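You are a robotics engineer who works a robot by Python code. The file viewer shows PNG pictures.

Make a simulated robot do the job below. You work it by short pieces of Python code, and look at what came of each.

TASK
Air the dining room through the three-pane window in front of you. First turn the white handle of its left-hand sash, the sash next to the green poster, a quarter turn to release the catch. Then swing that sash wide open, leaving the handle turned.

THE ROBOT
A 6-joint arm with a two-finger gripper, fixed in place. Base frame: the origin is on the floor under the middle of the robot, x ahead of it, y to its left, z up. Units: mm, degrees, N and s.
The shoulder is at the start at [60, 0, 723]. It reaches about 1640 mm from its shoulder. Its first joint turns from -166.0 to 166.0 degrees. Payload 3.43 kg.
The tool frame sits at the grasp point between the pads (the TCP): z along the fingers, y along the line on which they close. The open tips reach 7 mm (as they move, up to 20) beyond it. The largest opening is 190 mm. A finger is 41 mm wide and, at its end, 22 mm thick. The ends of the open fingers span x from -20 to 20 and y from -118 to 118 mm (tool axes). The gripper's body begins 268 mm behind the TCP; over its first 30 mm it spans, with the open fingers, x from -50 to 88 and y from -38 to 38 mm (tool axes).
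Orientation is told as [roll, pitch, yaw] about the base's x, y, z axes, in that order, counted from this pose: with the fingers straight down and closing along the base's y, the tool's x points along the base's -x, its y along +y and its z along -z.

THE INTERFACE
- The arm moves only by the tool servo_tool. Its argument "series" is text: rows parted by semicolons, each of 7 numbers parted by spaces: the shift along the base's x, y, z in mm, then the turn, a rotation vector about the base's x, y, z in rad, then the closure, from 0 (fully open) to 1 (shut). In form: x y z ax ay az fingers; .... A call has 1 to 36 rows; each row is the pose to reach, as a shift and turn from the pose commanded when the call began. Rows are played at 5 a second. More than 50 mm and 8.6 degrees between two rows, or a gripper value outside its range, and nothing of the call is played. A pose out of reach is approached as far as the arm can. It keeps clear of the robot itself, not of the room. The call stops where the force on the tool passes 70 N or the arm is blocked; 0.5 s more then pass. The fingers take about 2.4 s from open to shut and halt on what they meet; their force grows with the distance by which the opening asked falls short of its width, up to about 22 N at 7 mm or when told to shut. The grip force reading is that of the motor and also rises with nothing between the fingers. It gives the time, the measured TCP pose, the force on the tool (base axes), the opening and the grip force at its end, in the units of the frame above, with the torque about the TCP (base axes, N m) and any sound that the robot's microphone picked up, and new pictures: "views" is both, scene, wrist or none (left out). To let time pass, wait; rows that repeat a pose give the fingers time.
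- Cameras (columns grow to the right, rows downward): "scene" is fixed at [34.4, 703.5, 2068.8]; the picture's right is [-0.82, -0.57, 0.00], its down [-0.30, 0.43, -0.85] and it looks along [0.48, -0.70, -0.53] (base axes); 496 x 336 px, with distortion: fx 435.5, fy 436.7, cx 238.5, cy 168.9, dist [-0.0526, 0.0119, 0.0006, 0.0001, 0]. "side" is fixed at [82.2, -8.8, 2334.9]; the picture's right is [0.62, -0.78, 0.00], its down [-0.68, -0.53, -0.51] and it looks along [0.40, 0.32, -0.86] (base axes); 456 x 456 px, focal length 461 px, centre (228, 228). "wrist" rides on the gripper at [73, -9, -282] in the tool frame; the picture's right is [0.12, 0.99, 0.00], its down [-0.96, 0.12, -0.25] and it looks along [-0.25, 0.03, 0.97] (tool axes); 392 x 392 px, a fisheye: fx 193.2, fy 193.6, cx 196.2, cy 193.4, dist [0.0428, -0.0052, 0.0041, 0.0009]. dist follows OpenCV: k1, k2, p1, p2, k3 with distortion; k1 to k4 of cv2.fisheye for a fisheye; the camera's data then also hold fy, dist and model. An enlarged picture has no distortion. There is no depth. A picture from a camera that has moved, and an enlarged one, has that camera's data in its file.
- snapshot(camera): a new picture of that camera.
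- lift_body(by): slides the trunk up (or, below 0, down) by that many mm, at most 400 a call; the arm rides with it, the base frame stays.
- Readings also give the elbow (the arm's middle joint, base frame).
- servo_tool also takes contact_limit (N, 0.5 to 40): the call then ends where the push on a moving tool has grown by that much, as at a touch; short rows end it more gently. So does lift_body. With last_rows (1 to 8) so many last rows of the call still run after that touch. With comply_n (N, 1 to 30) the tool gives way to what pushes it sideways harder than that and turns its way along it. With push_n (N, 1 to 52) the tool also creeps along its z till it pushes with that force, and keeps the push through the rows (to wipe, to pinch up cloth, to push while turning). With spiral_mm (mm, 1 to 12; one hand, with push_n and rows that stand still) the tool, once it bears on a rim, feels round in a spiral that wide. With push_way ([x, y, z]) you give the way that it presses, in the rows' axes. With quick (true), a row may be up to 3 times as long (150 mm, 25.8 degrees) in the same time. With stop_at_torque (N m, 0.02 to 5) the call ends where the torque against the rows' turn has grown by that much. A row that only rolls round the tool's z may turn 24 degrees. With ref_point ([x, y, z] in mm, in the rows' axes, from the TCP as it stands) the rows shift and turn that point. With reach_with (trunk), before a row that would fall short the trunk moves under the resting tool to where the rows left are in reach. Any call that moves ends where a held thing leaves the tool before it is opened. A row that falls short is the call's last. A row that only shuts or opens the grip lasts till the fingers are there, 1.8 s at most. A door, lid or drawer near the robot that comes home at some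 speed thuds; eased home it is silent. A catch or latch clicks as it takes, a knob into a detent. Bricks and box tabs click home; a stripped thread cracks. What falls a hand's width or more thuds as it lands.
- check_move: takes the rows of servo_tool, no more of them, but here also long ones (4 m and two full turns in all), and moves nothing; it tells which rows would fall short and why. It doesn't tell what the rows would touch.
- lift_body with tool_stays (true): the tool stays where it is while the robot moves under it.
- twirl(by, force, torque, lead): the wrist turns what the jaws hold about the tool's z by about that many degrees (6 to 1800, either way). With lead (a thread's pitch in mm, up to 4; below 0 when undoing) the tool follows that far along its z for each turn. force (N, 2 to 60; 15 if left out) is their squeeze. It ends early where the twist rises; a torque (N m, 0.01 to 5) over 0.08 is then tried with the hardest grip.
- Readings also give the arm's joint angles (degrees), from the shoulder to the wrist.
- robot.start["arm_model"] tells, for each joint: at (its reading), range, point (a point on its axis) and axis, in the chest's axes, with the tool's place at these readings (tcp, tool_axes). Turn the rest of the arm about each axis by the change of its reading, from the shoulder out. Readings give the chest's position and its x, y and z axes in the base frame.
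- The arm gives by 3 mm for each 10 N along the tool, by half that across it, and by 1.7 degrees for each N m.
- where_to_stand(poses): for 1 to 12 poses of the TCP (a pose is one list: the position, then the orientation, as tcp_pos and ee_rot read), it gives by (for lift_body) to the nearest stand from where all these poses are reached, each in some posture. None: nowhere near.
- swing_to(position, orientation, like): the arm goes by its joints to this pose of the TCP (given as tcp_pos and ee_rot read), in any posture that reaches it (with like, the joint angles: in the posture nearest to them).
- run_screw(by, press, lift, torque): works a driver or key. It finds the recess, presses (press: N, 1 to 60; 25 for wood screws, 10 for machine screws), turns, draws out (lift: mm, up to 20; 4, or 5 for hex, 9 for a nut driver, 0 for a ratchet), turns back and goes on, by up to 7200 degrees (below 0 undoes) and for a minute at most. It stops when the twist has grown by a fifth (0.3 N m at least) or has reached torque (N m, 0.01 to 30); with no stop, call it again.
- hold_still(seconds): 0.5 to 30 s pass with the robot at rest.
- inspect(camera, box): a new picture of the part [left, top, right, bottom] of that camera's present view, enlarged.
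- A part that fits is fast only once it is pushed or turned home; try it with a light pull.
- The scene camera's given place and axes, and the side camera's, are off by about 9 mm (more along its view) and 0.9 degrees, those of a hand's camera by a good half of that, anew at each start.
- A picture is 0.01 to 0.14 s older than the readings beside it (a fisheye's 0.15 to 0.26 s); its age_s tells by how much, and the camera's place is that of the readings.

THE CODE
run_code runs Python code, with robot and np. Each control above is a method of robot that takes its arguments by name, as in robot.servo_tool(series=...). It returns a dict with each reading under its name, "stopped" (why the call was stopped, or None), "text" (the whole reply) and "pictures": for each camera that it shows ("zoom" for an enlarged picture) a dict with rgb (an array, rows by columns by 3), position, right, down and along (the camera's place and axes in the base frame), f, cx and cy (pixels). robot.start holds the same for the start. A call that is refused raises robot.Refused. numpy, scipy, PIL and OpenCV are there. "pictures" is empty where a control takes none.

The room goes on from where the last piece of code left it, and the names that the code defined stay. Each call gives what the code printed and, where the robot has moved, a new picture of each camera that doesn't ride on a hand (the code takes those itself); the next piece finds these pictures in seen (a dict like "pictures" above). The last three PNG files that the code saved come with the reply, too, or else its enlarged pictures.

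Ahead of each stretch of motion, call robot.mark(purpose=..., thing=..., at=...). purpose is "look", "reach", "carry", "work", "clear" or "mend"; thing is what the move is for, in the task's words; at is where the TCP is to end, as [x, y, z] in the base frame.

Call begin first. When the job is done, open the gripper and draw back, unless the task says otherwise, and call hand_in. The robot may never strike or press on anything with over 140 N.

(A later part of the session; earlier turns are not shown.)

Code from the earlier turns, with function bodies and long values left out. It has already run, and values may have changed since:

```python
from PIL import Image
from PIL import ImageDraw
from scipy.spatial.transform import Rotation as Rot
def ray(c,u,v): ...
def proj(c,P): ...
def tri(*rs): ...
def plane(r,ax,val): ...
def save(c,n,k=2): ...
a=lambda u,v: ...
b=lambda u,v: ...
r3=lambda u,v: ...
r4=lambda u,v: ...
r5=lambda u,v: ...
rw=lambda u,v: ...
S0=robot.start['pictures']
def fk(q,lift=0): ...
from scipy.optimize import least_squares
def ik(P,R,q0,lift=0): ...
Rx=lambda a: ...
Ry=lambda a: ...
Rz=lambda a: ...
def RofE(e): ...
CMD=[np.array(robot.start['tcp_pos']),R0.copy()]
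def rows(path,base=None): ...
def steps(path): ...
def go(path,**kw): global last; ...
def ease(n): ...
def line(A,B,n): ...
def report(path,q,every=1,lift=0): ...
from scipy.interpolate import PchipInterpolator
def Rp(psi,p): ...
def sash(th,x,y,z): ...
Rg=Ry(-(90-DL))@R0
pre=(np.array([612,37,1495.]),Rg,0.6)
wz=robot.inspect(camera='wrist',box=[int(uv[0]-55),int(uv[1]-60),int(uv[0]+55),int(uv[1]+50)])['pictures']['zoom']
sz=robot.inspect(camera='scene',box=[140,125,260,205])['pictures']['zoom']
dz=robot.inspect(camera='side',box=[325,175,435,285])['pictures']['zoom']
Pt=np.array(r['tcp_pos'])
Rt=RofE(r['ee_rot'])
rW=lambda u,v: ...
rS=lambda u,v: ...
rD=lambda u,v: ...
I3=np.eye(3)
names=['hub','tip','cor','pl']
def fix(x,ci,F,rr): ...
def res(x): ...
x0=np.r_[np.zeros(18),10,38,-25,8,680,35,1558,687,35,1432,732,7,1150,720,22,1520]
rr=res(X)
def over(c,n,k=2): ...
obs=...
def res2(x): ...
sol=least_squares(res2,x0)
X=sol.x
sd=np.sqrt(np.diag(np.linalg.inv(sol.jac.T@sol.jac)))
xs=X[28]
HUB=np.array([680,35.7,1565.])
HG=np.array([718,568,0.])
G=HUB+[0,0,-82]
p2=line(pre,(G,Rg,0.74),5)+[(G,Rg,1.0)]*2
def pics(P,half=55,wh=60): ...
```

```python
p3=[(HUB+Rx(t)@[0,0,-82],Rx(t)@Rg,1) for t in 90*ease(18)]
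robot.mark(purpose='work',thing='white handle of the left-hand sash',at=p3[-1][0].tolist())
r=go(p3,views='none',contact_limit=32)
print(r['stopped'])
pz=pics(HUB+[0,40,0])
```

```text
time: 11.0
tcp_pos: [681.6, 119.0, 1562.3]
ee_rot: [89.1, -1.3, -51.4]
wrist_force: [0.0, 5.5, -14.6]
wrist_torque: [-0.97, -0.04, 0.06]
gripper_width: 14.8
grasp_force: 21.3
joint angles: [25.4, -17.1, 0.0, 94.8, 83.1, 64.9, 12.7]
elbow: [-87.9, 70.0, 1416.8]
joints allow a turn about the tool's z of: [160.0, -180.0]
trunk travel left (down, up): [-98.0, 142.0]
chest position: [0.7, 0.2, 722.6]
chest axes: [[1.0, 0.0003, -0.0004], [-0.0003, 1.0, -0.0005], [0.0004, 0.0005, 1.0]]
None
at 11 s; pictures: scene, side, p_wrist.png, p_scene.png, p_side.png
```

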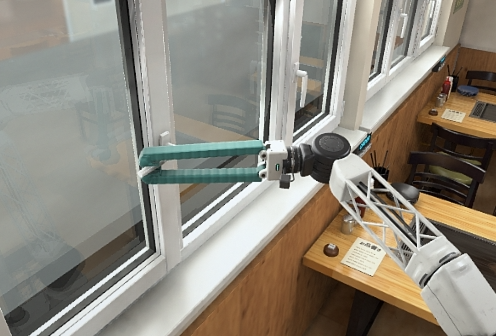

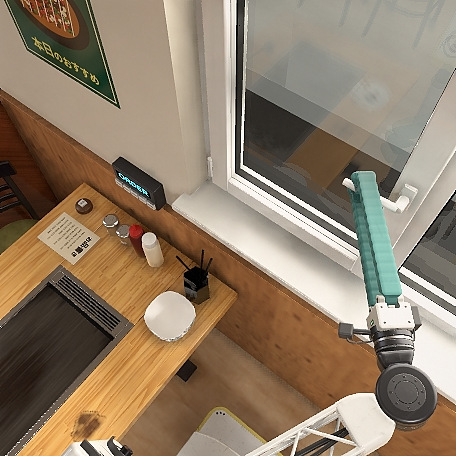

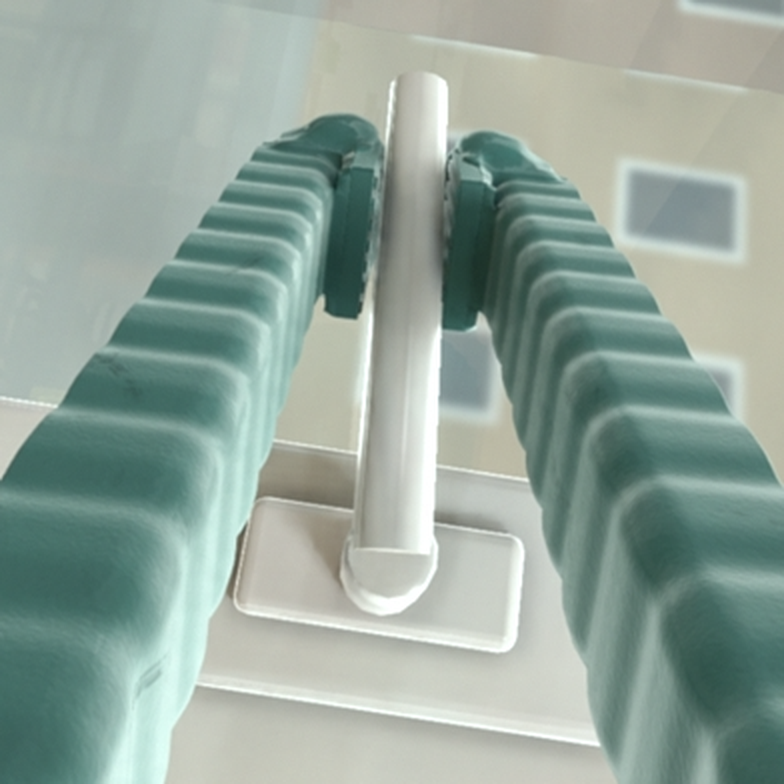

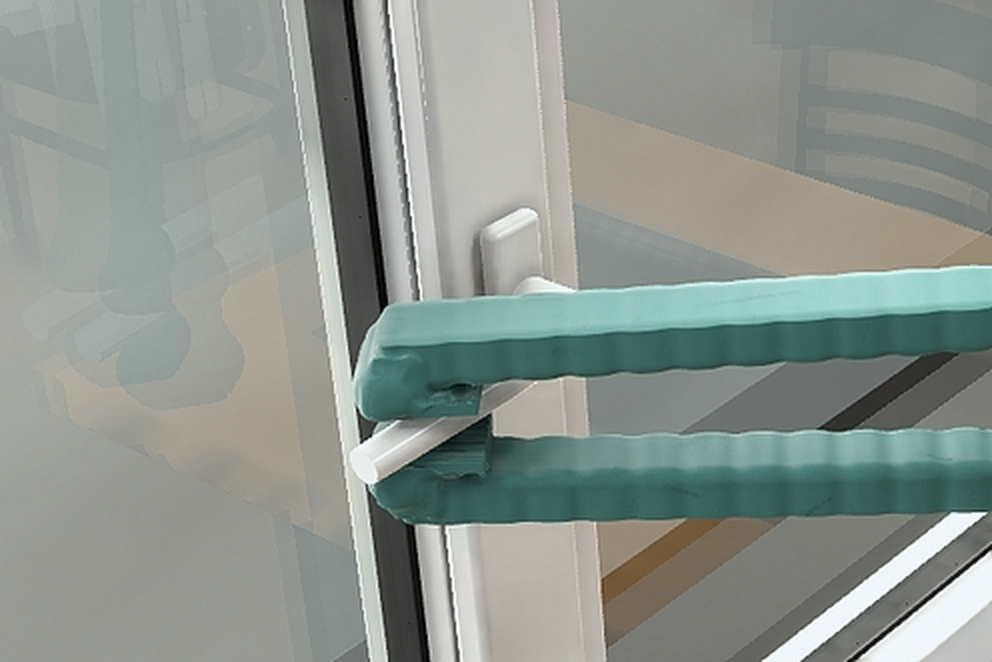

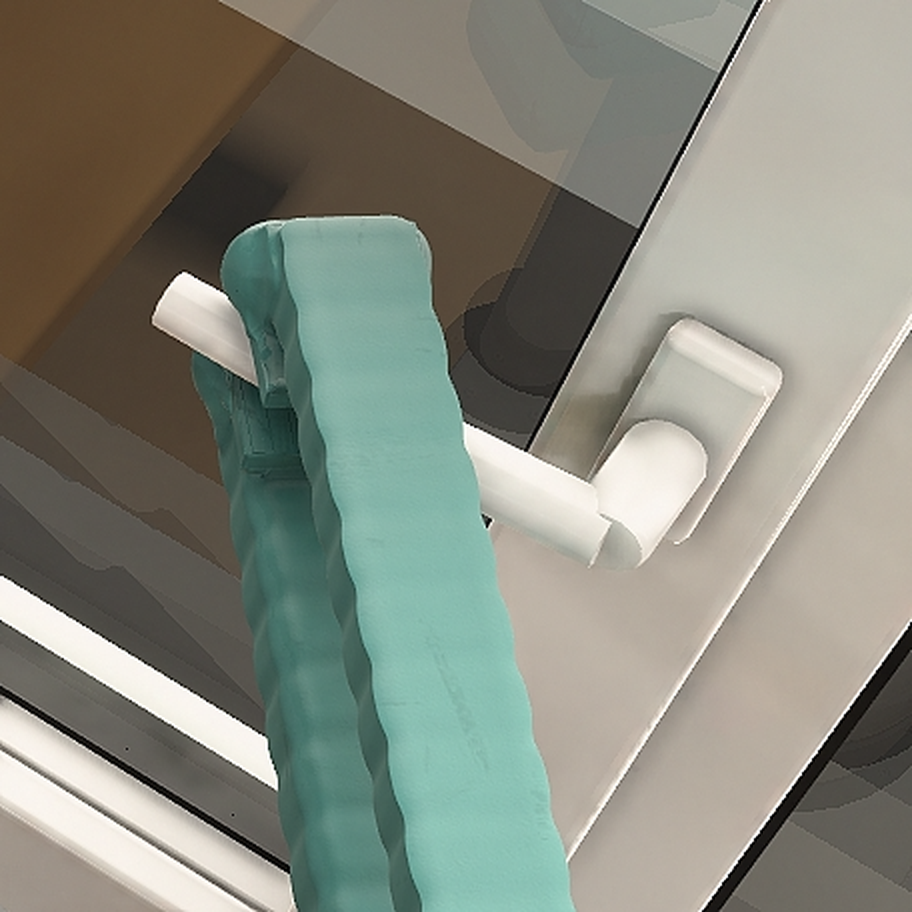

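```python
def cr(pz,nm,u,v,rr=None):
    ci={'scene':0,'side':1,'wrist':2}[nm]
    return fix(X,ci,RofE((rr or last)['ee_rot']) if ci==2 else I3,ray(pz[nm],u/2,v/2))
t=tri(cr(pz,'scene',365,465),cr(pz,'side',170,296),cr(pz,'wrist',419,82));print(t)
h=tri(cr(pz,'side',602,545),cr(pz,'wrist',392,551));print(h)
d=t[0]-h[0];print(np.degrees(np.arctan2(d[1],-d[2])))
d=plane(cr(pz,'scene',365,465),0,679.5)-X[22:25];print(d,np.degrees(np.arctan2(d[1],-d[2])))
```

```text
(array([ 675.2,  156.6, 1558.9]), [0.2, 0.7, 0.8])
(array([ 669.7,   35.6, 1566.4]), [0.4, 0.4])
86.45314634250036
[  5.7 117.  -10.1] 85.08395205100256
at 11 s; pictures: none, as the robot has not moved
```

```python
p3b=[(HUB+Rx(t)@[0,0,-83],Rx(t)@Rg,1) for t in (92,94)]
robot.mark(purpose='work',thing='white handle of the left-hand sash',at=p3b[-1][0].tolist())
r=go(p3b,views='none',contact_limit=15)
pz=pics(HUB+[0,40,0])
```

```text
time: 11.9
tcp_pos: [680.0, 120.0, 1567.9]
ee_rot: [91.6, 1.8, -51.1]
wrist_force: [0.8, 7.4, -15.0]
wrist_torque: [-0.96, 0.02, 0.1]
gripper_width: 14.8
grasp_force: 22.3
joint angles: [25.4, -17.3, 0.0, 96.4, 86.6, 64.4, 13.0]
elbow: [-86.3, 72.6, 1413.0]
joints allow a turn about the tool's z of: [160.0, -180.0]
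trunk travel left (down, up): [-98.0, 142.0]
chest position: [0.7, 0.2, 722.6]
chest axes: [[1.0, 0.0, -0.0004], [0.0, 1.0, -0.0006], [0.0004, 0.0006, 1.0]]
at 12 s; pictures: scene, side, p_wrist.png, p_scene.png, p_side.png
```

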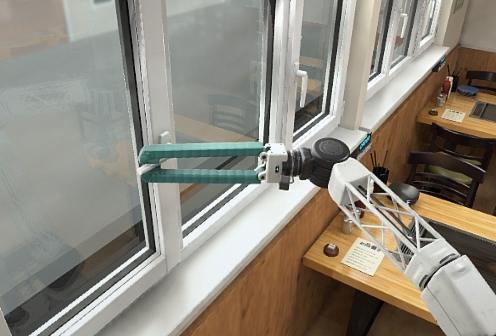

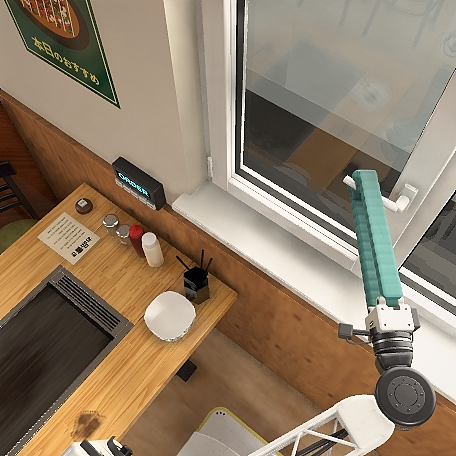

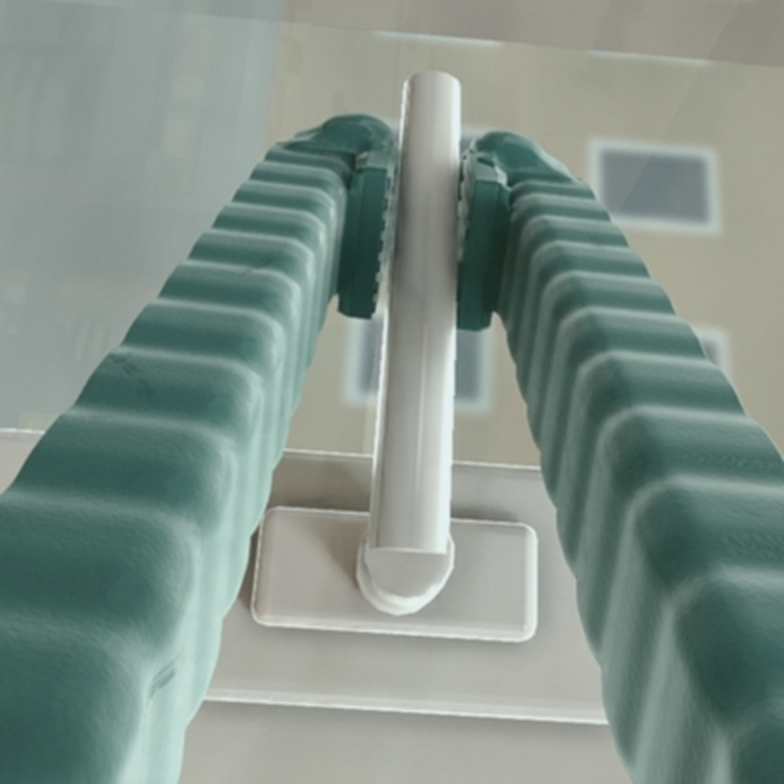

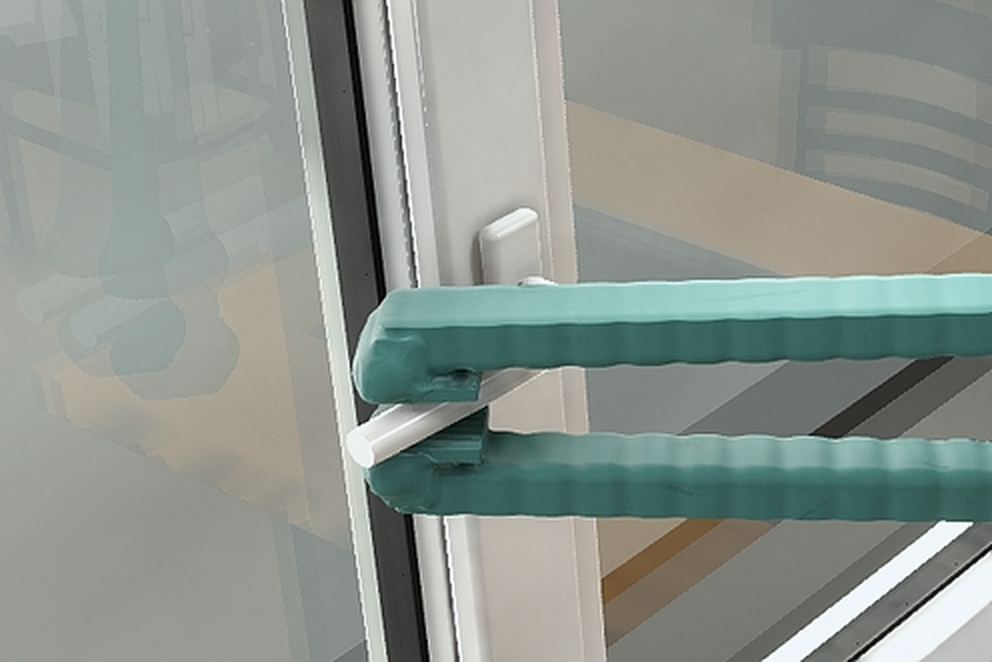

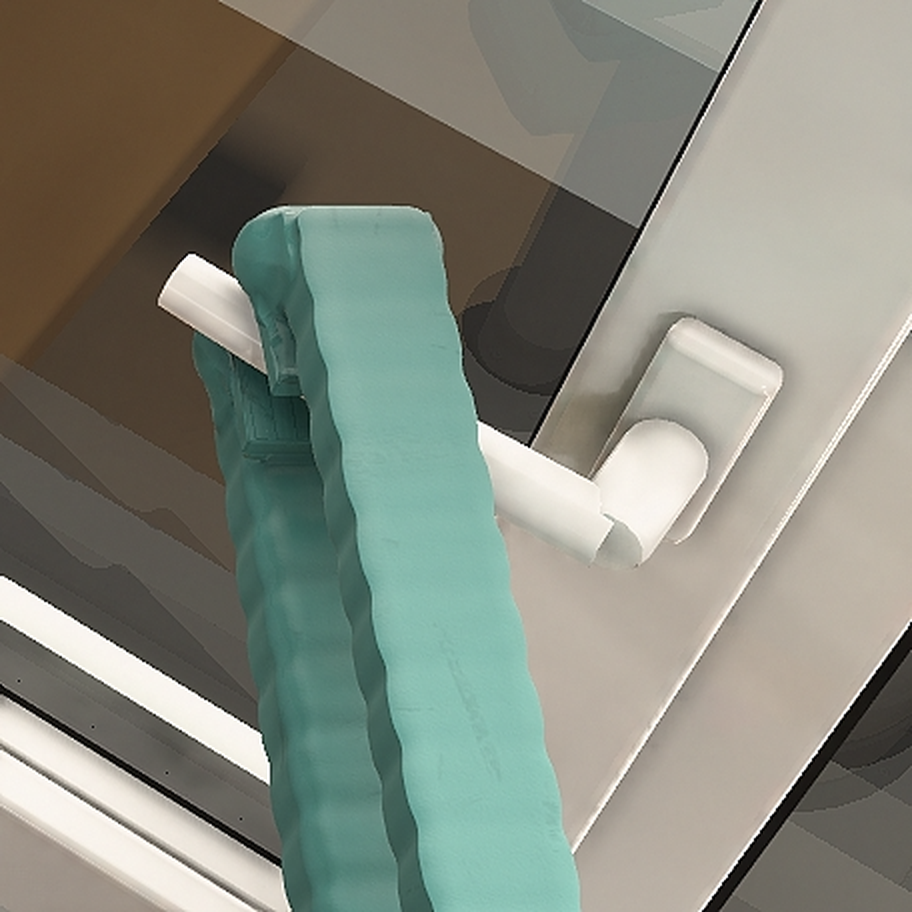

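```python
t=tri(cr(pz,'scene',361,449),cr(pz,'side',175,278),cr(pz,'wrist',432,82));d=t[0]-h[0];print('handle',np.degrees(np.arctan2(d[1],-d[2])))
Pg=HUB+Rx(90.8)@[0,0,-84];Rh=Rx(90.8)@Rg
TH=19
p4=[(HG+Rz(-t)@(Pg-HG),Rz(-t)@Rh,1) for t in np.linspace(0.3,TH,20)]
report(p4,np.array(last['joint angles']),3)
c=robot.check_move(series=rows(p4));print(c['text'])
if 'would fall short' not in c['text']:
    robot.mark(purpose='work',thing='left-hand sash',at=p4[-1][0].tolist())
    r=go(p4,views='none',contact_limit=32)
    print(r['stopped'])
    pz=pics(np.array(r['tcp_pos'])+[40,-60,-60],half=90,wh=100)
```

```text
handle 90.0
0 [ 677.7  119.9 1566.2] [ 25.4 -17.5   0.   95.8  84.9  64.6  13.4] e0.0 elb [ -90.6   71.7 1411.9] wr [ 353.8 -139.6 1562.5] mast 134
3 [ 654.6  122.6 1566.2] [ 25.  -20.6   0.   97.7  83.4  61.4  15.1] e0.0 elb [-125.4   86.4 1401.6] wr [ 317.8 -119.9 1562.5] mast 131
6 [ 631.8  126.4 1566.2] [ 23.8 -23.8   0.   99.4  81.3  57.7  17.3] e0.0 elb [-160.4   97.5 1389.5] wr [ 282.9  -98.3 1562.5] mast 135
9 [ 609.1  131.5 1566.2] [ 21.7 -26.8   0.  100.8  78.2  53.1  20.4] e0.0 elb [-196.5  102.  1375.7] wr [ 249.2  -75.  1562.5] mast 142
12 [ 586.8  137.6 1566.2] [ 17.7 -29.7   0.  101.9  73.4  47.1  24.7] e0.0 elb [-234.3   94.1 1360.8] wr [ 216.7  -50.  1562.5] mast 155
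15 [ 564.8  145.  1566.2] [ 10.6 -32.4   0.  102.8  64.6  38.8  32.3] e0.0 elb [-273.2   62.  1345.4] wr [ 185.5  -23.4 1562.5] mast 177
18 [ 543.2  153.4 1566.2] [ -3.  -34.8   0.  103.3  42.4  27.3  51.8] e0.0 elb [-303.3  -19.  1331.2] wr [ 155.7    4.8 1562.5] mast 209
19 [ 536.1  156.5 1566.2] [ -9.7 -35.4   0.  103.5  26.4  23.6  66.3] e0.0 elb [-304.9  -62.9 1327.2] wr [ 146.2   14.6 1562.5] mast 221
every row is in reach
time: 18.8
tcp_pos: [536.1, 155.3, 1567.9]
ee_rot: [90.4, 0.4, -69.6]
wrist_force: [-3.2, -17.3, -1.8]
wrist_torque: [-0.03, -0.04, 0.58]
gripper_width: 13.4
grasp_force: 21.9
joint angles: [-8.9, -35.2, 0.0, 103.1, 28.6, 24.5, 64.0]
elbow: [-305.3, -57.6, 1328.5]
joints allow a turn about the tool's z of: [110.0, -240.0]
trunk travel left (down, up): [-98.0, 142.0]
chest position: [-0.7, -1.3, 724.0]
chest axes: [[1.0, 0.0001, -0.0005], [-0.0001, 1.0, 0.0016], [0.0005, -0.0016, 1.0]]
None
at 19 s; pictures: scene, side, p_wrist.png, p_scene.png, p_side.png
```

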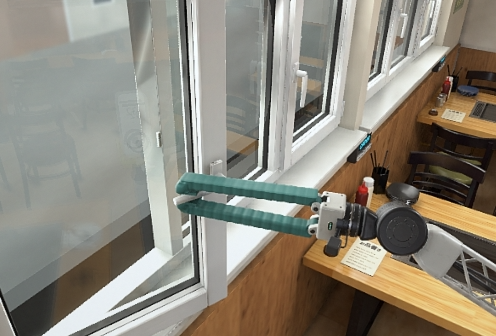

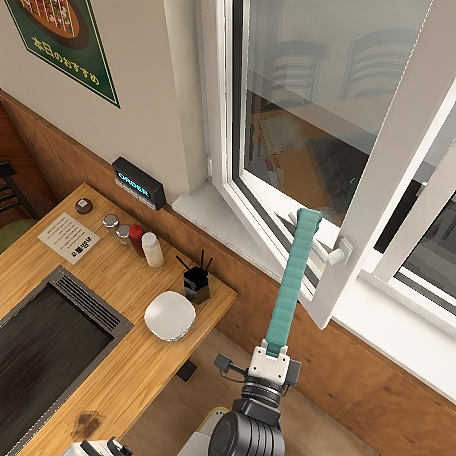

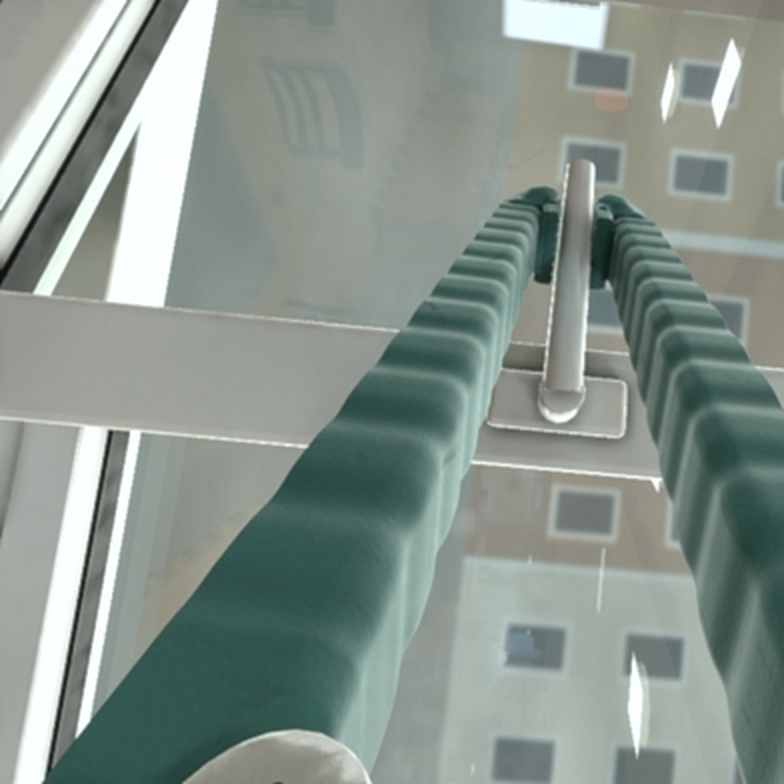

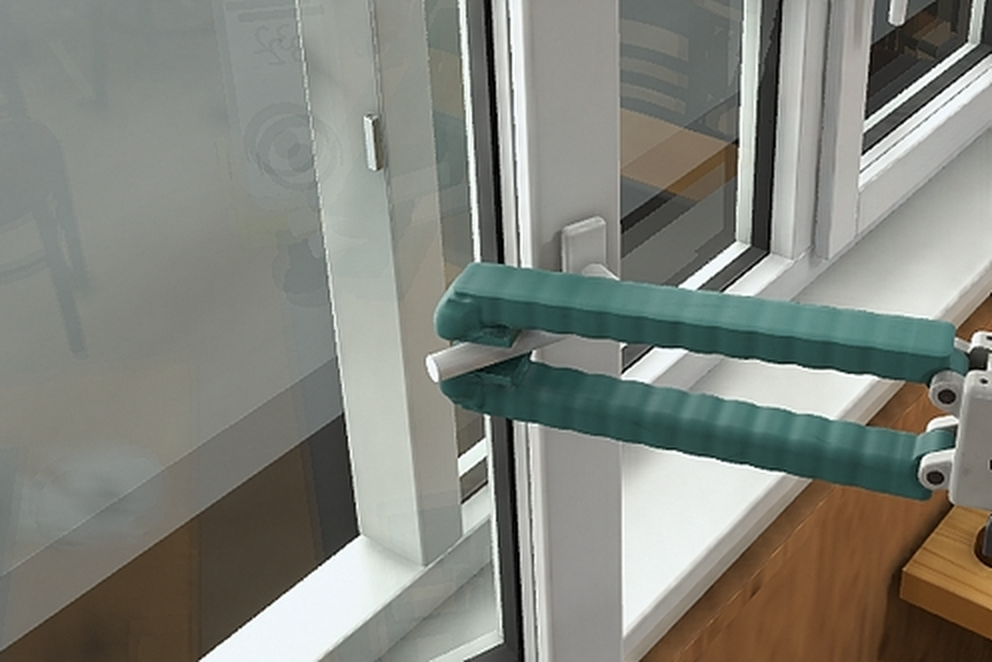

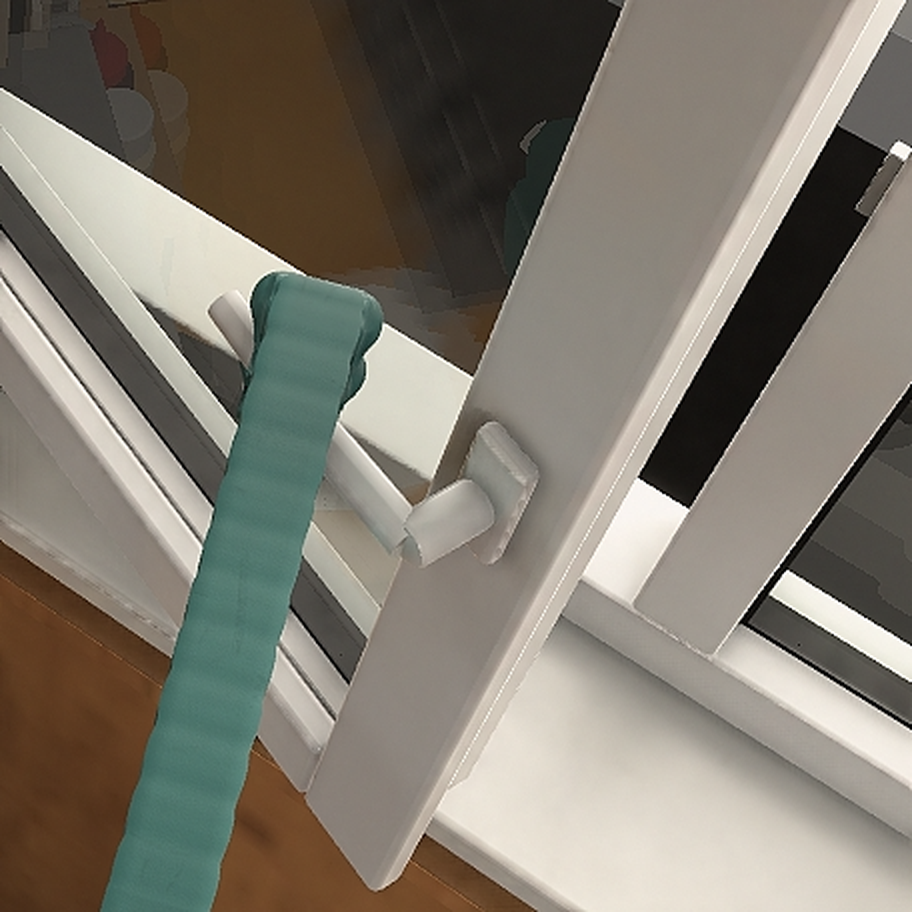

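```python
e1=robot.inspect(camera='side',box=[295,255,375,335])['pictures']['zoom'];save(e1,'e1')
e2=robot.inspect(camera='scene',box=[140,236,290,336])['pictures']['zoom'];save(e2,'e2')
w2=robot.snapshot(camera='wrist')['pictures']['wrist'];save(w2,'e3')
def unsash(th,P): return HG+Rz(th)@(np.array(P)-HG)
zb=X[30]
for nm,uv in (('corner',(375,890)),('lip back',(395,882)),('stile',(307,803)),('step',(446,797)),('back',(468,778))):
    P=plane(cr(pz,'side',*uv),2,zb);print(nm,P,unsash(19,P))
P=plane(cr(pz,'side',411,545),2,1565.4);print('hub',P,unsash(19,P))
P=tri(cr(pz,'side',411,545),cr(pz,'wrist',562,396));print('hub',P,unsash(19,P[0]))
P=tri(cr(pz,'side',222,301),cr(pz,'wrist',581,165),cr(pz,'scene',433,367));print('tip',P,unsash(19,P[0]),t)
```

```text
corner [ 527.3   41.2 1158.5] [ 709.2    7.8 1158.5]
lip back [ 537.3   35.3 1158.5] [ 720.6    5.5 1158.5]
stile [ 545.3   94.8 1158.5] [ 708.8   64.4 1158.5]
step [ 593.3   38.8 1158.5] [ 772.4   27.  1158.5]
back [ 609.6   35.2 1158.5] [ 789.    28.9 1158.5]
hub [ 491.2   82.8 1565.4] [ 661.5   35.4 1565.4]
hub (array([ 490.6,   83. , 1566.8]), [0.4, 0.4]) [ 660.9   35.4 1566.8]
tip (array([ 535.6,  197.3, 1567.2]), [0.5, 1.0, 0.8]) [ 666.2  158.1 1567.2] (array([ 675.3,  157.1, 1566.4]), [0.2, 0.7, 0.6])
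at 19 s; pictures: e1.png, e2.png, e3.png
```

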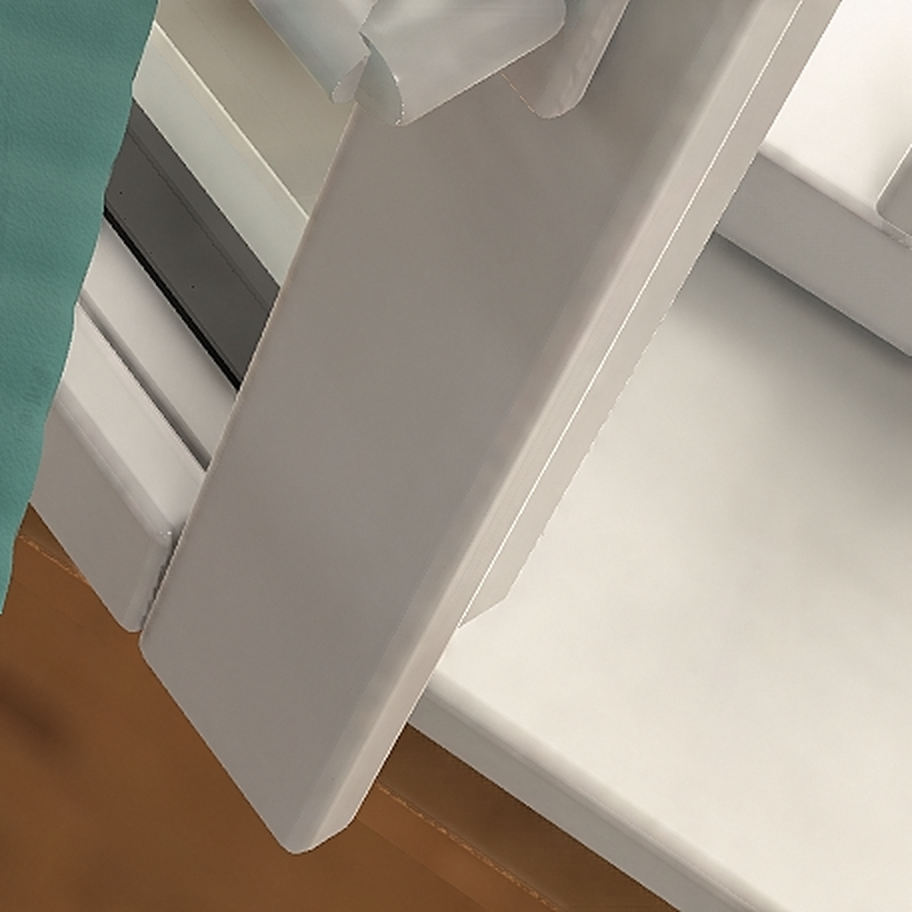

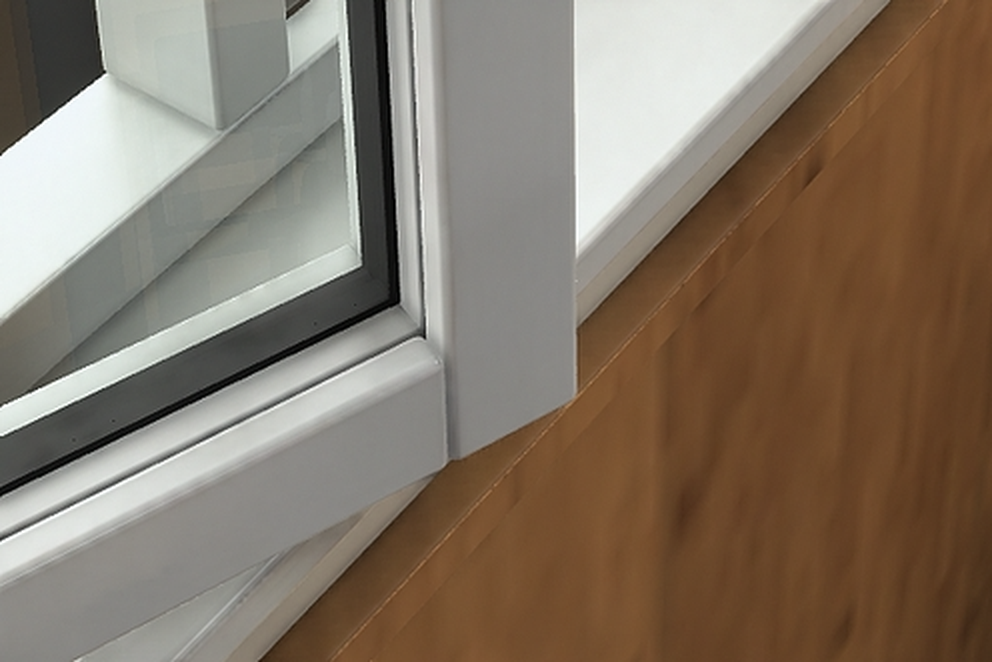

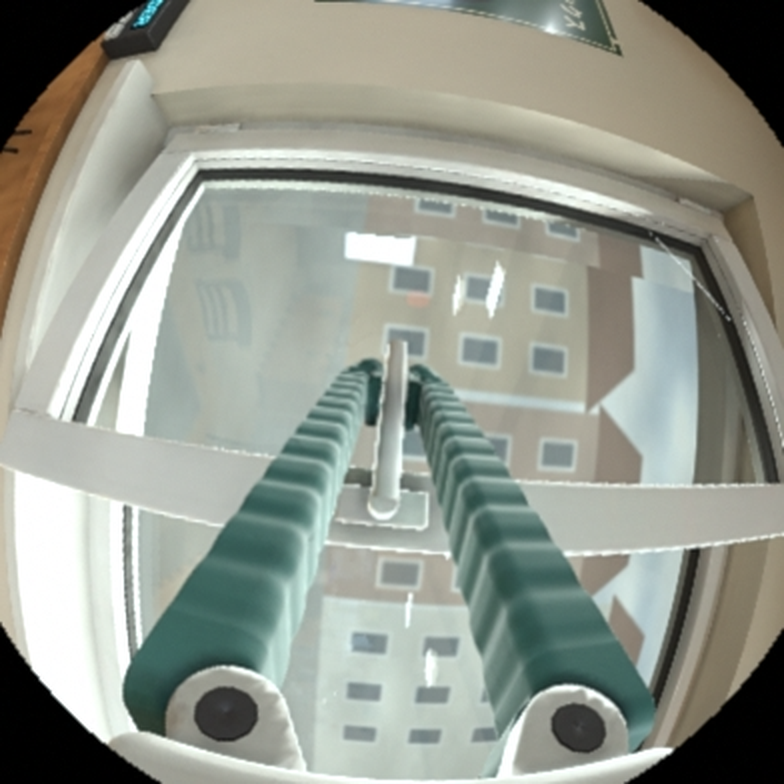

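```python
cc=tri(fix(X,1,I3,ray(e1,296/2,853/2)),fix(X,0,I3,ray(e2,576/2,401/2)));print('corner',cc,unsash(20,cc[0]))
for dzz in (0,16):
    for uv in ((296,853),(348,827),(460,625),(503,598)):
        print(dzz,uv,unsash(20,plane(fix(X,1,I3,ray(e1,uv[0]/2,uv[1]/2)),2,cc[0][2]+dzz)))
def handpts(g):
    w=190*(1-g)/2;pts=[]
    for s in (-1,1):
        for x in (-20.5,-10,0,10,20.5):
            for z in (-20,-10,0,10,20):
                for y in (w,w+12,w+24): pts.append((x,s*y,z))
            for u in np.linspace(0,1,40):
                z=-20-240*u
                for y in ((w+9)*(1-u)+10*u,(w+26)*(1-u)+40*u): pts.append((x,s*y,z))
    for x in (-85,-40,0,50,105):
        for y in (-45,0,45):
            for z in (-265,-310,-350): pts.append((x,y,z))
    for v in Rot.random(120,random_state=1).apply([0,0,85]): pts.append(v+[0,0,-415])
    return np.array(pts,float)
def box(P,lo,hi):
    d=np.maximum(np.array(lo)-P,P-np.array(hi));return np.linalg.norm(np.maximum(d,0),axis=1)+np.minimum(d.max(1),0)
def cap(P,a,b,r):
    a=np.array(a,float);b=np.array(b,float);t=np.clip((P-a)@(b-a)/((b-a)@(b-a)),0,1);return np.linalg.norm(P-a-t[:,None]*(b-a),axis=1)-r
XB=793
def clear(P,R,g,th):
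    Wd=handpts(g)@R.T+P;Q=(Wd-HG)@Rz(th).T+HG
    hd=min(cap(Q,(671,36,1566),(676,157,1566),9).min(),cap(Q,(680,36,1566),(712,36,1566),12).min(),box(Q,(710,20,1528),(722,52,1604)).min())
    sd=min(box(Q,(722,4,1150),(740,68,2400)).min(),box(Q,(740,22,1150),(XB,78,2400)).min(),box(Q,(745,78,1150),(778,560,2400)).min())
    wall=min((738-Wd[:,0]).min(),box(Wd,(590,-2000,0),(800,2000,1125)).min())
    return np.array([hd,sd,wall])
TH=20
c0=unsash(TH,CMD[0]);print(c0)
key=np.array([(*c0,20,0,0.64),(655,88,1558,18,22,0.62),(640,25,1525,13,39,0.66),(672,-42,1475,9,48,0.82),(755,-62,1425,20,50,0.95),(828,-32,1390,44,47,1.0),(842,48,1380,56,45,1.0)],float)
f=PchipInterpolator([0,3.5,6.5,9.5,12.5,16,20],key)
p5=[(sash(TH,*k[:3]),Rp(k[3],k[4]),min(k[5],1)) for k in f(np.arange(1,21))]
q=report(p5,np.array(last['joint angles']))
for p in p5: print(clear(*p,TH),end=' ')
print(steps(p5))
print(robot.check_move(series=rows(p5))['text'])
```

```text
corner (array([ 527.5,   41.2, 1159.6]), [1.1, 1.1]) [ 719.2    7.8 1159.6]
0 (296, 853) [ 718.2    7.3 1159.6]
0 (348, 827) [ 732.2    5.7 1159.6]
0 (460, 625) [ 784.7   30.6 1159.6]
0 (503, 598) [ 797.5   30.6 1159.6]
16 (296, 853) [ 712.7    4.5 1175.6]
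16 (348, 827) [ 726.4    3.  1175.6]
16 (460, 625) [ 778.4   27.6 1175.6]
16 (503, 598) [ 791.    27.5 1175.6]
[ 687.8  119.1 1566.2]
0 [ 524.   155.8 1565.4] [-12.3 -34.    0.   96.8  13.2  34.5  78.2] e0.0 elb [-287.9  -75.9 1335.7] wr [ 136.    16.3 1612.5] mast 225
1 [ 511.7  151.  1563.1] [-14.6 -32.4   0.   90.7   6.4  44.8  84.4] e0.0 elb [-267.9  -85.6 1345.4] wr [ 129.6   17.8 1655.5] mast 228
2 [ 500.   143.1 1559.9] [-16.  -30.5   0.   84.7   2.8  54.9  87.6] e0.0 elb [-245.   -87.6 1356.7] wr [ 127.8   19.1 1695. ] mast 230
3 [ 488.9  132.6 1555.1] [-16.1 -28.2   0.   78.8   1.4  64.5  88.8] e0.0 elb [-221.   -81.2 1368.5] wr [ 130.2   19.9 1730.9] mast 230
4 [ 475.7  115.5 1545. ] [-14.8 -26.1   0.   73.6   0.9  73.8  89.3] e0.0 elb [-199.7  -68.7 1378.8] wr [ 134.2   19.3 1760.4] mast 228
5 [ 463.5   94.8 1531.8] [-11.  -24.4   0.   69.8   2.3  81.5  87.9] e0.0 elb [-184.5  -47.6 1386.5] wr [ 140.8   15.4 1780.3] mast 223
6 [ 456.2   72.9 1517.9] [ -4.4 -23.3   0.   67.9   5.9  86.7  84.5] e0.0 elb [-174.9  -18.3 1391.4] wr [ 149.8    6.7 1789.9] mast 212
7 [ 455.7   45.4 1501.3] [  4.4 -22.2   0.   67.1  10.5  90.6  79.6] e0.0 elb [-162.    17.  1395.8] wr [ 164.9   -8.2 1792.5] mast 193
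8 [ 461.3   19.8 1483.6] [ 11.6 -21.2   0.   67.5  14.   92.8  75.1] e0.0 elb [-147.2   42.4 1399.4] wr [ 183.1  -25.3 1788.2] mast 174
9 [ 473.7    2.4 1466.4] [ 16.7 -20.5   0.   69.   17.   93.   70.7] e0.0 elb [-134.6   58.5 1402. ] wr [ 202.6  -42.9 1777.3] mast 158
10 [ 497.4  -15.6 1448.5] [ 23.4 -18.8   0.   70.4  22.6  93.4  62.5] e0.0 elb [-107.4   72.4 1407.9] wr [ 234.   -75.1 1763.6] mast 137
11 [ 525.   -31.4 1431.9] [ 28.  -16.3   0.   71.1  27.5  94.2  54.2] e0.0 elb [ -75.    72.  1415.1] wr [ 270.3 -111.9 1749.5] mast 131
12 [ 549.3  -40.  1418.7] [ 30.7 -14.    0.   71.5  31.3  95.   47.1] e0.0 elb [ -47.1   63.7 1420.8] wr [ 302.8 -143.7 1736. ] mast 140
13 [ 575.7  -42.7 1406.6] [ 32.6 -11.1   0.   71.6  35.9  96.4  38.8] e0.0 elb [ -15.1   48.3 1426.2] wr [ 340.7 -179.6 1720. ] mast 163
14 [ 600.1  -40.4 1396.4] [33.4 -8.   0.  71.1 40.  98.4 31.3] e0.0 elb [  17.8   28.  1430. ] wr [ 381.1 -211.8 1704.5] mast 194
15 [ 616.2  -33.4 1390. ] [ 33.1  -5.7   0.   70.4  42.5 100.1  26.5] e0.0 elb [  41.7   12.1 1431.5] wr [ 412.6 -230.  1693.5] mast 219
16 [ 626.3  -21.9 1386.2] [ 32.1  -4.3   0.   69.9  43.8 101.   23.9] e0.0 elb [  56.2    2.6 1431.9] wr [ 435.  -234.9 1686.6] mast 234
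17 [ 636.8   -6.  1383. ] [ 30.4  -3.1   0.   69.5  44.7 101.5  22.2] e0.0 elb [  68.7   -5.  1431.8] wr [ 457.4 -232.7 1680.7] mast 239
18 [ 647.2   13.9 1380.8] [ 28.1  -2.2   0.   69.2  45.3 101.2  21.6] e0.0 elb [  78.1   -9.6 1431.6] wr [ 477.4 -223.2 1676.1] mast 239
19 [ 656.7   36.9 1380. ] [ 25.5  -1.9   0.   69.1  45.3 100.2  22.1] e0.0 elb [  82.7  -10.7 1431.5] wr [ 492.6 -206.3 1673.4] mast 239
[ 23.8  34.8 182. ] [ 18.7  39.8 188.6] [ 12.6  39.5 195. ] [  4.4  32.5 201.5] [ -7.3  26.4 210.8] [ -7.2  28.1 220.8] [ -1.3  26.6 227.6] [ 18.2  21.3 230.3] [ 36.   24.1 228.4] [ 50.8  18.3 219.3] [ 63.7  21.6 198.2] [ 78.2  32.3 172.6] [ 89.1  44.9 149.3] [100.   38.7 123.8] [110.9  35.7 100.4] [116.4  34.7  85.2] [115.1  32.   75.6] [110.9  28.9  65.7] [104.   25.4  56.1] [94.6 20.8 46.9] (np.float64(35.82308713791578), np.float64(7.921148388706469))
would fall short: row 12, 13, 14, 15, 16, 17, 18, 19, 20 (row 12: the arm would meet the robot's body; short by 3.0 mm and 0.0 degrees; another posture of the arm reaches the last pose; with reach_with the robot looks for a place from which the rows are in reach)
at 19 s; pictures: scene, side
```

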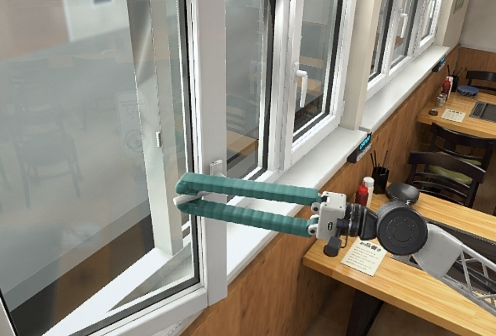

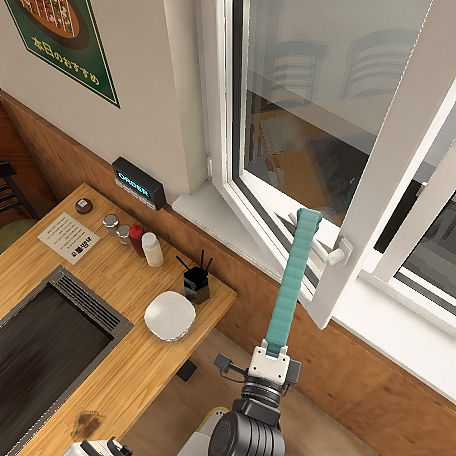

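```python
key=np.array([(*c0,20,0,0.6),(638,98,1562,19,28,0.6),(618,28,1535,12,45,0.64),(665,-42,1490,5,52,0.8),(755,-58,1440,10,52,0.95),(830,-36,1400,36,49,1.0),(836,48,1380,56,45,1.0)],float)
f=PchipInterpolator([0,4.5,8,11,14,18,22],key)
p5=[(sash(TH,*k[:3]),Rp(k[3],k[4]),min(k[5],1)) for k in f(np.arange(1,23))]
q=report(p5,np.array(last['joint angles']))
for p in p5: print(clear(*p,TH),end=' ')
print(steps(p5))
for th in (19,20,21,22): print(th,np.min([clear(sash(TH,*k[:3]),Rp(k[3],k[4]),min(k[5],1),th) for k in f(np.arange(0,22,0.25))],0))
def pushpose(t): return (sash(t,816,48,1380),Rp(56+(t-20)*0.45,45),1.0)
p6=[pushpose(t) for t in np.linspace(20,86,12)]
report(p6,q)
for t,p in zip(np.linspace(20,86,12),p6):
    Q=(handpts(1)@p[1].T+p[0]-HG)@Rz(t).T+HG;dd=box(Q,(740,22,1150),(XB,78,2400));print(t,clear(*p,t),Q[dd.argmin()])
print(robot.check_move(series=rows(p5+p6))['text'])
```

```text
0 [ 523.   159.9 1565.9] [-14.5 -33.9   0.   96.4   9.5  34.7  81.5] e0.0 elb [-283.2  -89.2 1336.6] wr [ 135.6   19.3 1615.3] mast 228
1 [ 510.2  160.7 1565.3] [-19.1 -32.    0.   89.9   1.   45.5  89.2] e0.0 elb [-255.9 -109.6 1347.9] wr [ 130.2   23.9 1660.8] mast 233
2 [ 498.1  159.2 1564.2] [-22.5 -29.8   0.   83.4  -3.4  55.9  92.9] e0.0 elb [-225.9 -118.9 1360.5] wr [ 129.3   28.4 1702.4] mast 236
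3 [ 487.1  155.9 1562.8] [-24.4 -27.3   0.   77.2  -5.1  65.5  94.3] e0.0 elb [-196.5 -116.6 1373.3] wr [ 132.6   32.5 1739.8] mast 237
4 [ 476.6  149.9 1560.5] [-25.  -24.7   0.   71.2  -5.7  74.5  94.8] e0.0 elb [-168.6 -106.9 1385.3] wr [ 138.6   36.2 1772.7] mast 237
5 [ 463.2  135.6 1554.3] [-25.3 -22.5   0.   65.9  -6.8  83.1  95.8] e0.0 elb [-144.7  -97.  1394.6] wr [ 142.7   38.6 1799.4] mast 237
6 [ 449.6  115.8 1545.2] [-23.9 -20.8   0.   61.9  -7.1  90.4  96.2] e0.0 elb [-128.6  -83.8 1401.1] wr [ 146.9   38.1 1818.3] mast 237
7 [ 439.3   94.8 1535. ] [-20.3 -19.7   0.   59.6  -5.9  95.4  95.3] e0.0 elb [-121.7  -67.5 1404.8] wr [ 152.3   33.8 1828.4] mast 234
8 [ 437.7   67.9 1522.3] [-12.8 -18.9   0.   58.7  -2.4  98.5  92.3] e0.0 elb [-119.4  -41.1 1407.4] wr [ 164.6   23.6 1831.7] mast 226
9 [ 445.4   36.4 1506.4] [ -3.5 -18.1   0.   59.    1.8 100.   88.1] e0.0 elb [-114.   -10.8 1410. ] wr [ 185.2    7.5 1828.4] mast 210
10 [ 459.6   12.9 1490. ] [  3.6 -17.8   0.   61.    5.4  99.1  84. ] e0.0 elb [-110.4   10.7 1410.9] wr [ 205.    -9.4 1817. ] mast 195
11 [ 482.5   -3.9 1472.8] [  9.9 -17.5   0.   63.9   9.6  96.6  78.7] e0.0 elb [-104.7   28.7 1411.8] wr [ 228.2  -29.4 1799.9] mast 179
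12 [ 512.1  -20.9 1455.1] [ 15.3 -16.5   0.   66.2  13.9  94.4  72.7] e0.0 elb [ -88.8   40.8 1414.8] wr [ 258.8  -54.5 1782.1] mast 164
13 [ 538.7  -32.9 1440. ] [ 18.8 -15.1   0.   67.8  17.3  92.9  67.5] e0.0 elb [ -71.1   44.7 1418.1] wr [ 287.   -77.3 1767. ] mast 158
14 [ 562.1  -39.5 1427.9] [ 22.3 -13.6   0.   68.7  21.8  92.4  60.6] e0.0 elb [ -50.8   45.5 1421.6] wr [ 313.  -103.7 1753.5] mast 158
15 [ 585.8  -43.  1417. ] [ 26.2 -11.5   0.   69.2  27.8  93.2  51.2] e0.0 elb [ -23.8   41.3 1425.6] wr [ 342.4 -138.7 1739.2] mast 167
16 [ 605.4  -42.7 1407.6] [29.  -9.   0.  69.2 33.3 95.  42.2] e0.0 elb [   4.5   30.9 1429. ] wr [ 372.4 -173.1 1725.3] mast 186
17 [ 616.7  -37.9 1400. ] [30.5 -7.1  0.  69.1 37.3 97.1 35.3] e0.0 elb [  25.7   20.3 1430.7] wr [ 396.4 -197.9 1713.2] mast 204
18 [ 623.3  -26.9 1393.6] [30.6 -5.8  0.  69.3 40.  98.6 30.5] e0.0 elb [  39.4   12.4 1431.5] wr [ 415.8 -210.5 1702.5] mast 217
19 [ 631.7   -9.3 1387.9] [29.6 -4.6  0.  69.5 42.1 99.5 26.8] e0.0 elb [  52.2    4.6 1431.8] wr [ 438.1 -214.8 1692.1] mast 230
20 [ 641.2   13.1 1383.3] [ 27.8  -3.5   0.   69.6  43.8 100.   24.1] e0.0 elb [  64.6   -2.3 1431.9] wr [ 462.2 -212.2 1682.3] mast 239
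21 [ 651.   39. 1380.] [ 25.6  -2.3   0.   69.6  45.3 100.2  22. ] e0.0 elb [  77.2   -8.1 1431.6] wr [ 486.9 -204.3 1673.4] mast 239
[ 26.5  36.7 182.5] [ 22.7  43.9 189.1] [ 18.4  50.3 195.8] [ 13.7  55.6 202.1] [  8.   53.7 208.6] [ -1.6  46.6 218.8] [ -6.3  45.  230.5] [ -5.7  46.2 240.3] [  8.3  39.3 243.8] [ 26.1  32.6 240.2] [ 37.2  25.1 230.6] [ 46.9  17.4 211.8] [ 59.8  26.1 185.9] [ 70.3  40.7 161.3] [ 79.5  42.4 138.3] [ 91.   41.9 114.6] [102.4  44.1  95. ] [108.9  42.7  84. ] [108.3  35.9  77.7] [103.6  27.8  70. ] [96.6 20.4 61.4] [89.5 15.  52.6] (np.float64(38.41560665555176), np.float64(7.838995335702697))
19 [-4.2  7.3 54.8]
20 [-7.3 16.1 54.8]
21 [-8.7 13.4 54.8]
22 [-10.5   9.1  54.8]
0 [ 632.2   45.8 1380. ] [ 25.8  -4.    0.   71.3  45.4 100.4  21.8] e0.0 elb [  59.1    0.5 1431.9] wr [ 468.1 -197.4 1673.4] mast 238
1 [ 578.1   57.7 1380. ] [ 27.9  -7.1   0.   74.3  46.6 103.6  18.8] e0.0 elb [  24.5   18.9 1430.7] wr [ 425.7 -193.1 1673.4] mast 205
2 [ 525.6   75.1 1380. ] [ 29.3 -10.3   0.   77.   47.6 106.7  16.4] e0.0 elb [  -8.9   38.9 1427.4] wr [ 385.1 -182.6 1673.4] mast 173
3 [ 475.1   97.9 1380. ] [ 30.1 -13.4   0.   79.5  48.4 109.5  14.7] e0.0 elb [ -41.6   59.  1422. ] wr [ 346.9 -166.1 1673.4] mast 146
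4 [ 427.3  125.9 1380. ] [ 29.8 -16.5   0.   81.6  49.2 111.8  14. ] e0.0 elb [ -74.4   77.1 1414.6] wr [ 311.7 -143.9 1673.4] mast 126
5 [ 382.7  158.7 1380. ] [ 27.9 -19.5   0.   83.4  49.7 113.1  14.4] e0.0 elb [-108.5   89.3 1405.6] wr [ 279.9 -116.2 1673.4] mast 122
6 [ 341.7  196.  1380. ] [ 23.5 -22.3   0.   84.9  49.8 112.8  16.6] e0.0 elb [-145.1   89.3 1395.5] wr [ 252.   -83.4 1673.4] mast 136
7 [ 304.9  237.3 1380. ] [ 15.3 -24.7   0.   86.   48.8 110.   21.1] e0.0 elb [-183.    66.4 1385.4] wr [ 228.4  -46.  1673.4] mast 163
8 [ 272.6  282.3 1380. ] [  1.6 -26.4   0.   86.6  45.6 103.7  28.7] e0.0 elb [-211.4    7.4 1377.6] wr [ 209.6   -4.3 1673.4] mast 200
9 [ 245.2  330.5 1380. ] [-17.  -26.9   0.   86.8  39.3  94.6  39.2] e0.0 elb [-205.3  -81.4 1375.1] wr [ 195.7   41.2 1673.4] mast 231
10 [ 222.9  381.2 1380. ] [-35.4 -26.    0.   86.5  31.5  86.2  49.9] e0.0 elb [-157.2 -154.9 1379.6] wr [ 187.2   89.9 1673.4] mast 238
11 [ 206.1  434.  1380. ] [-48.9 -23.7   0.   85.6  25.5  80.5  57.6] e0.0 elb [ -98.3 -181.9 1389.5] wr [ 184.1  141.3 1673.4] mast 228
20.0 [73.5 -3.3 71.4] [ 789.2   25.3 1449.4]
26.0 [ 84.4   0.3 126.2] [ 793.3   24.9 1418. ]
32.0 [ 94.1   0.7 179.6] [ 793.7   77.8 1382.8]
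38.0 [102.9  -3.6 230.9] [ 789.4   74.1 1382.8]
44.0 [110.5  -7.2 266.7] [ 785.8   69.8 1382.8]
50.0 [117.2 -10.2 293.1] [ 782.8   65.  1382.8]
56.0 [123.  -12.4 320.7] [ 780.6   59.8 1382.8]
62.0 [127.8 -13.7 347.7] [ 779.3   54.3 1382.8]
68.0 [132.  -14.3 372.7] [ 778.7   48.7 1382.8]
74.0 [135.7 -13.9 394.7] [ 779.1   43.  1382.8]
80.0 [138.8 -12.7 413. ] [ 780.3   37.5 1382.8]
86.0 [141.5 -10.2 427.1] [ 782.3   32.2 1382.8]
would fall short: row 27, 28, 29, 30, 31, 32, 33, 34 (row 27: the arm would meet the robot's body; short by 43.0 mm and 2.0 degrees; another posture of the arm reaches the last pose; with reach_with the robot looks for a place from which the rows are in reach)
at 19 s; pictures: scene, side
```

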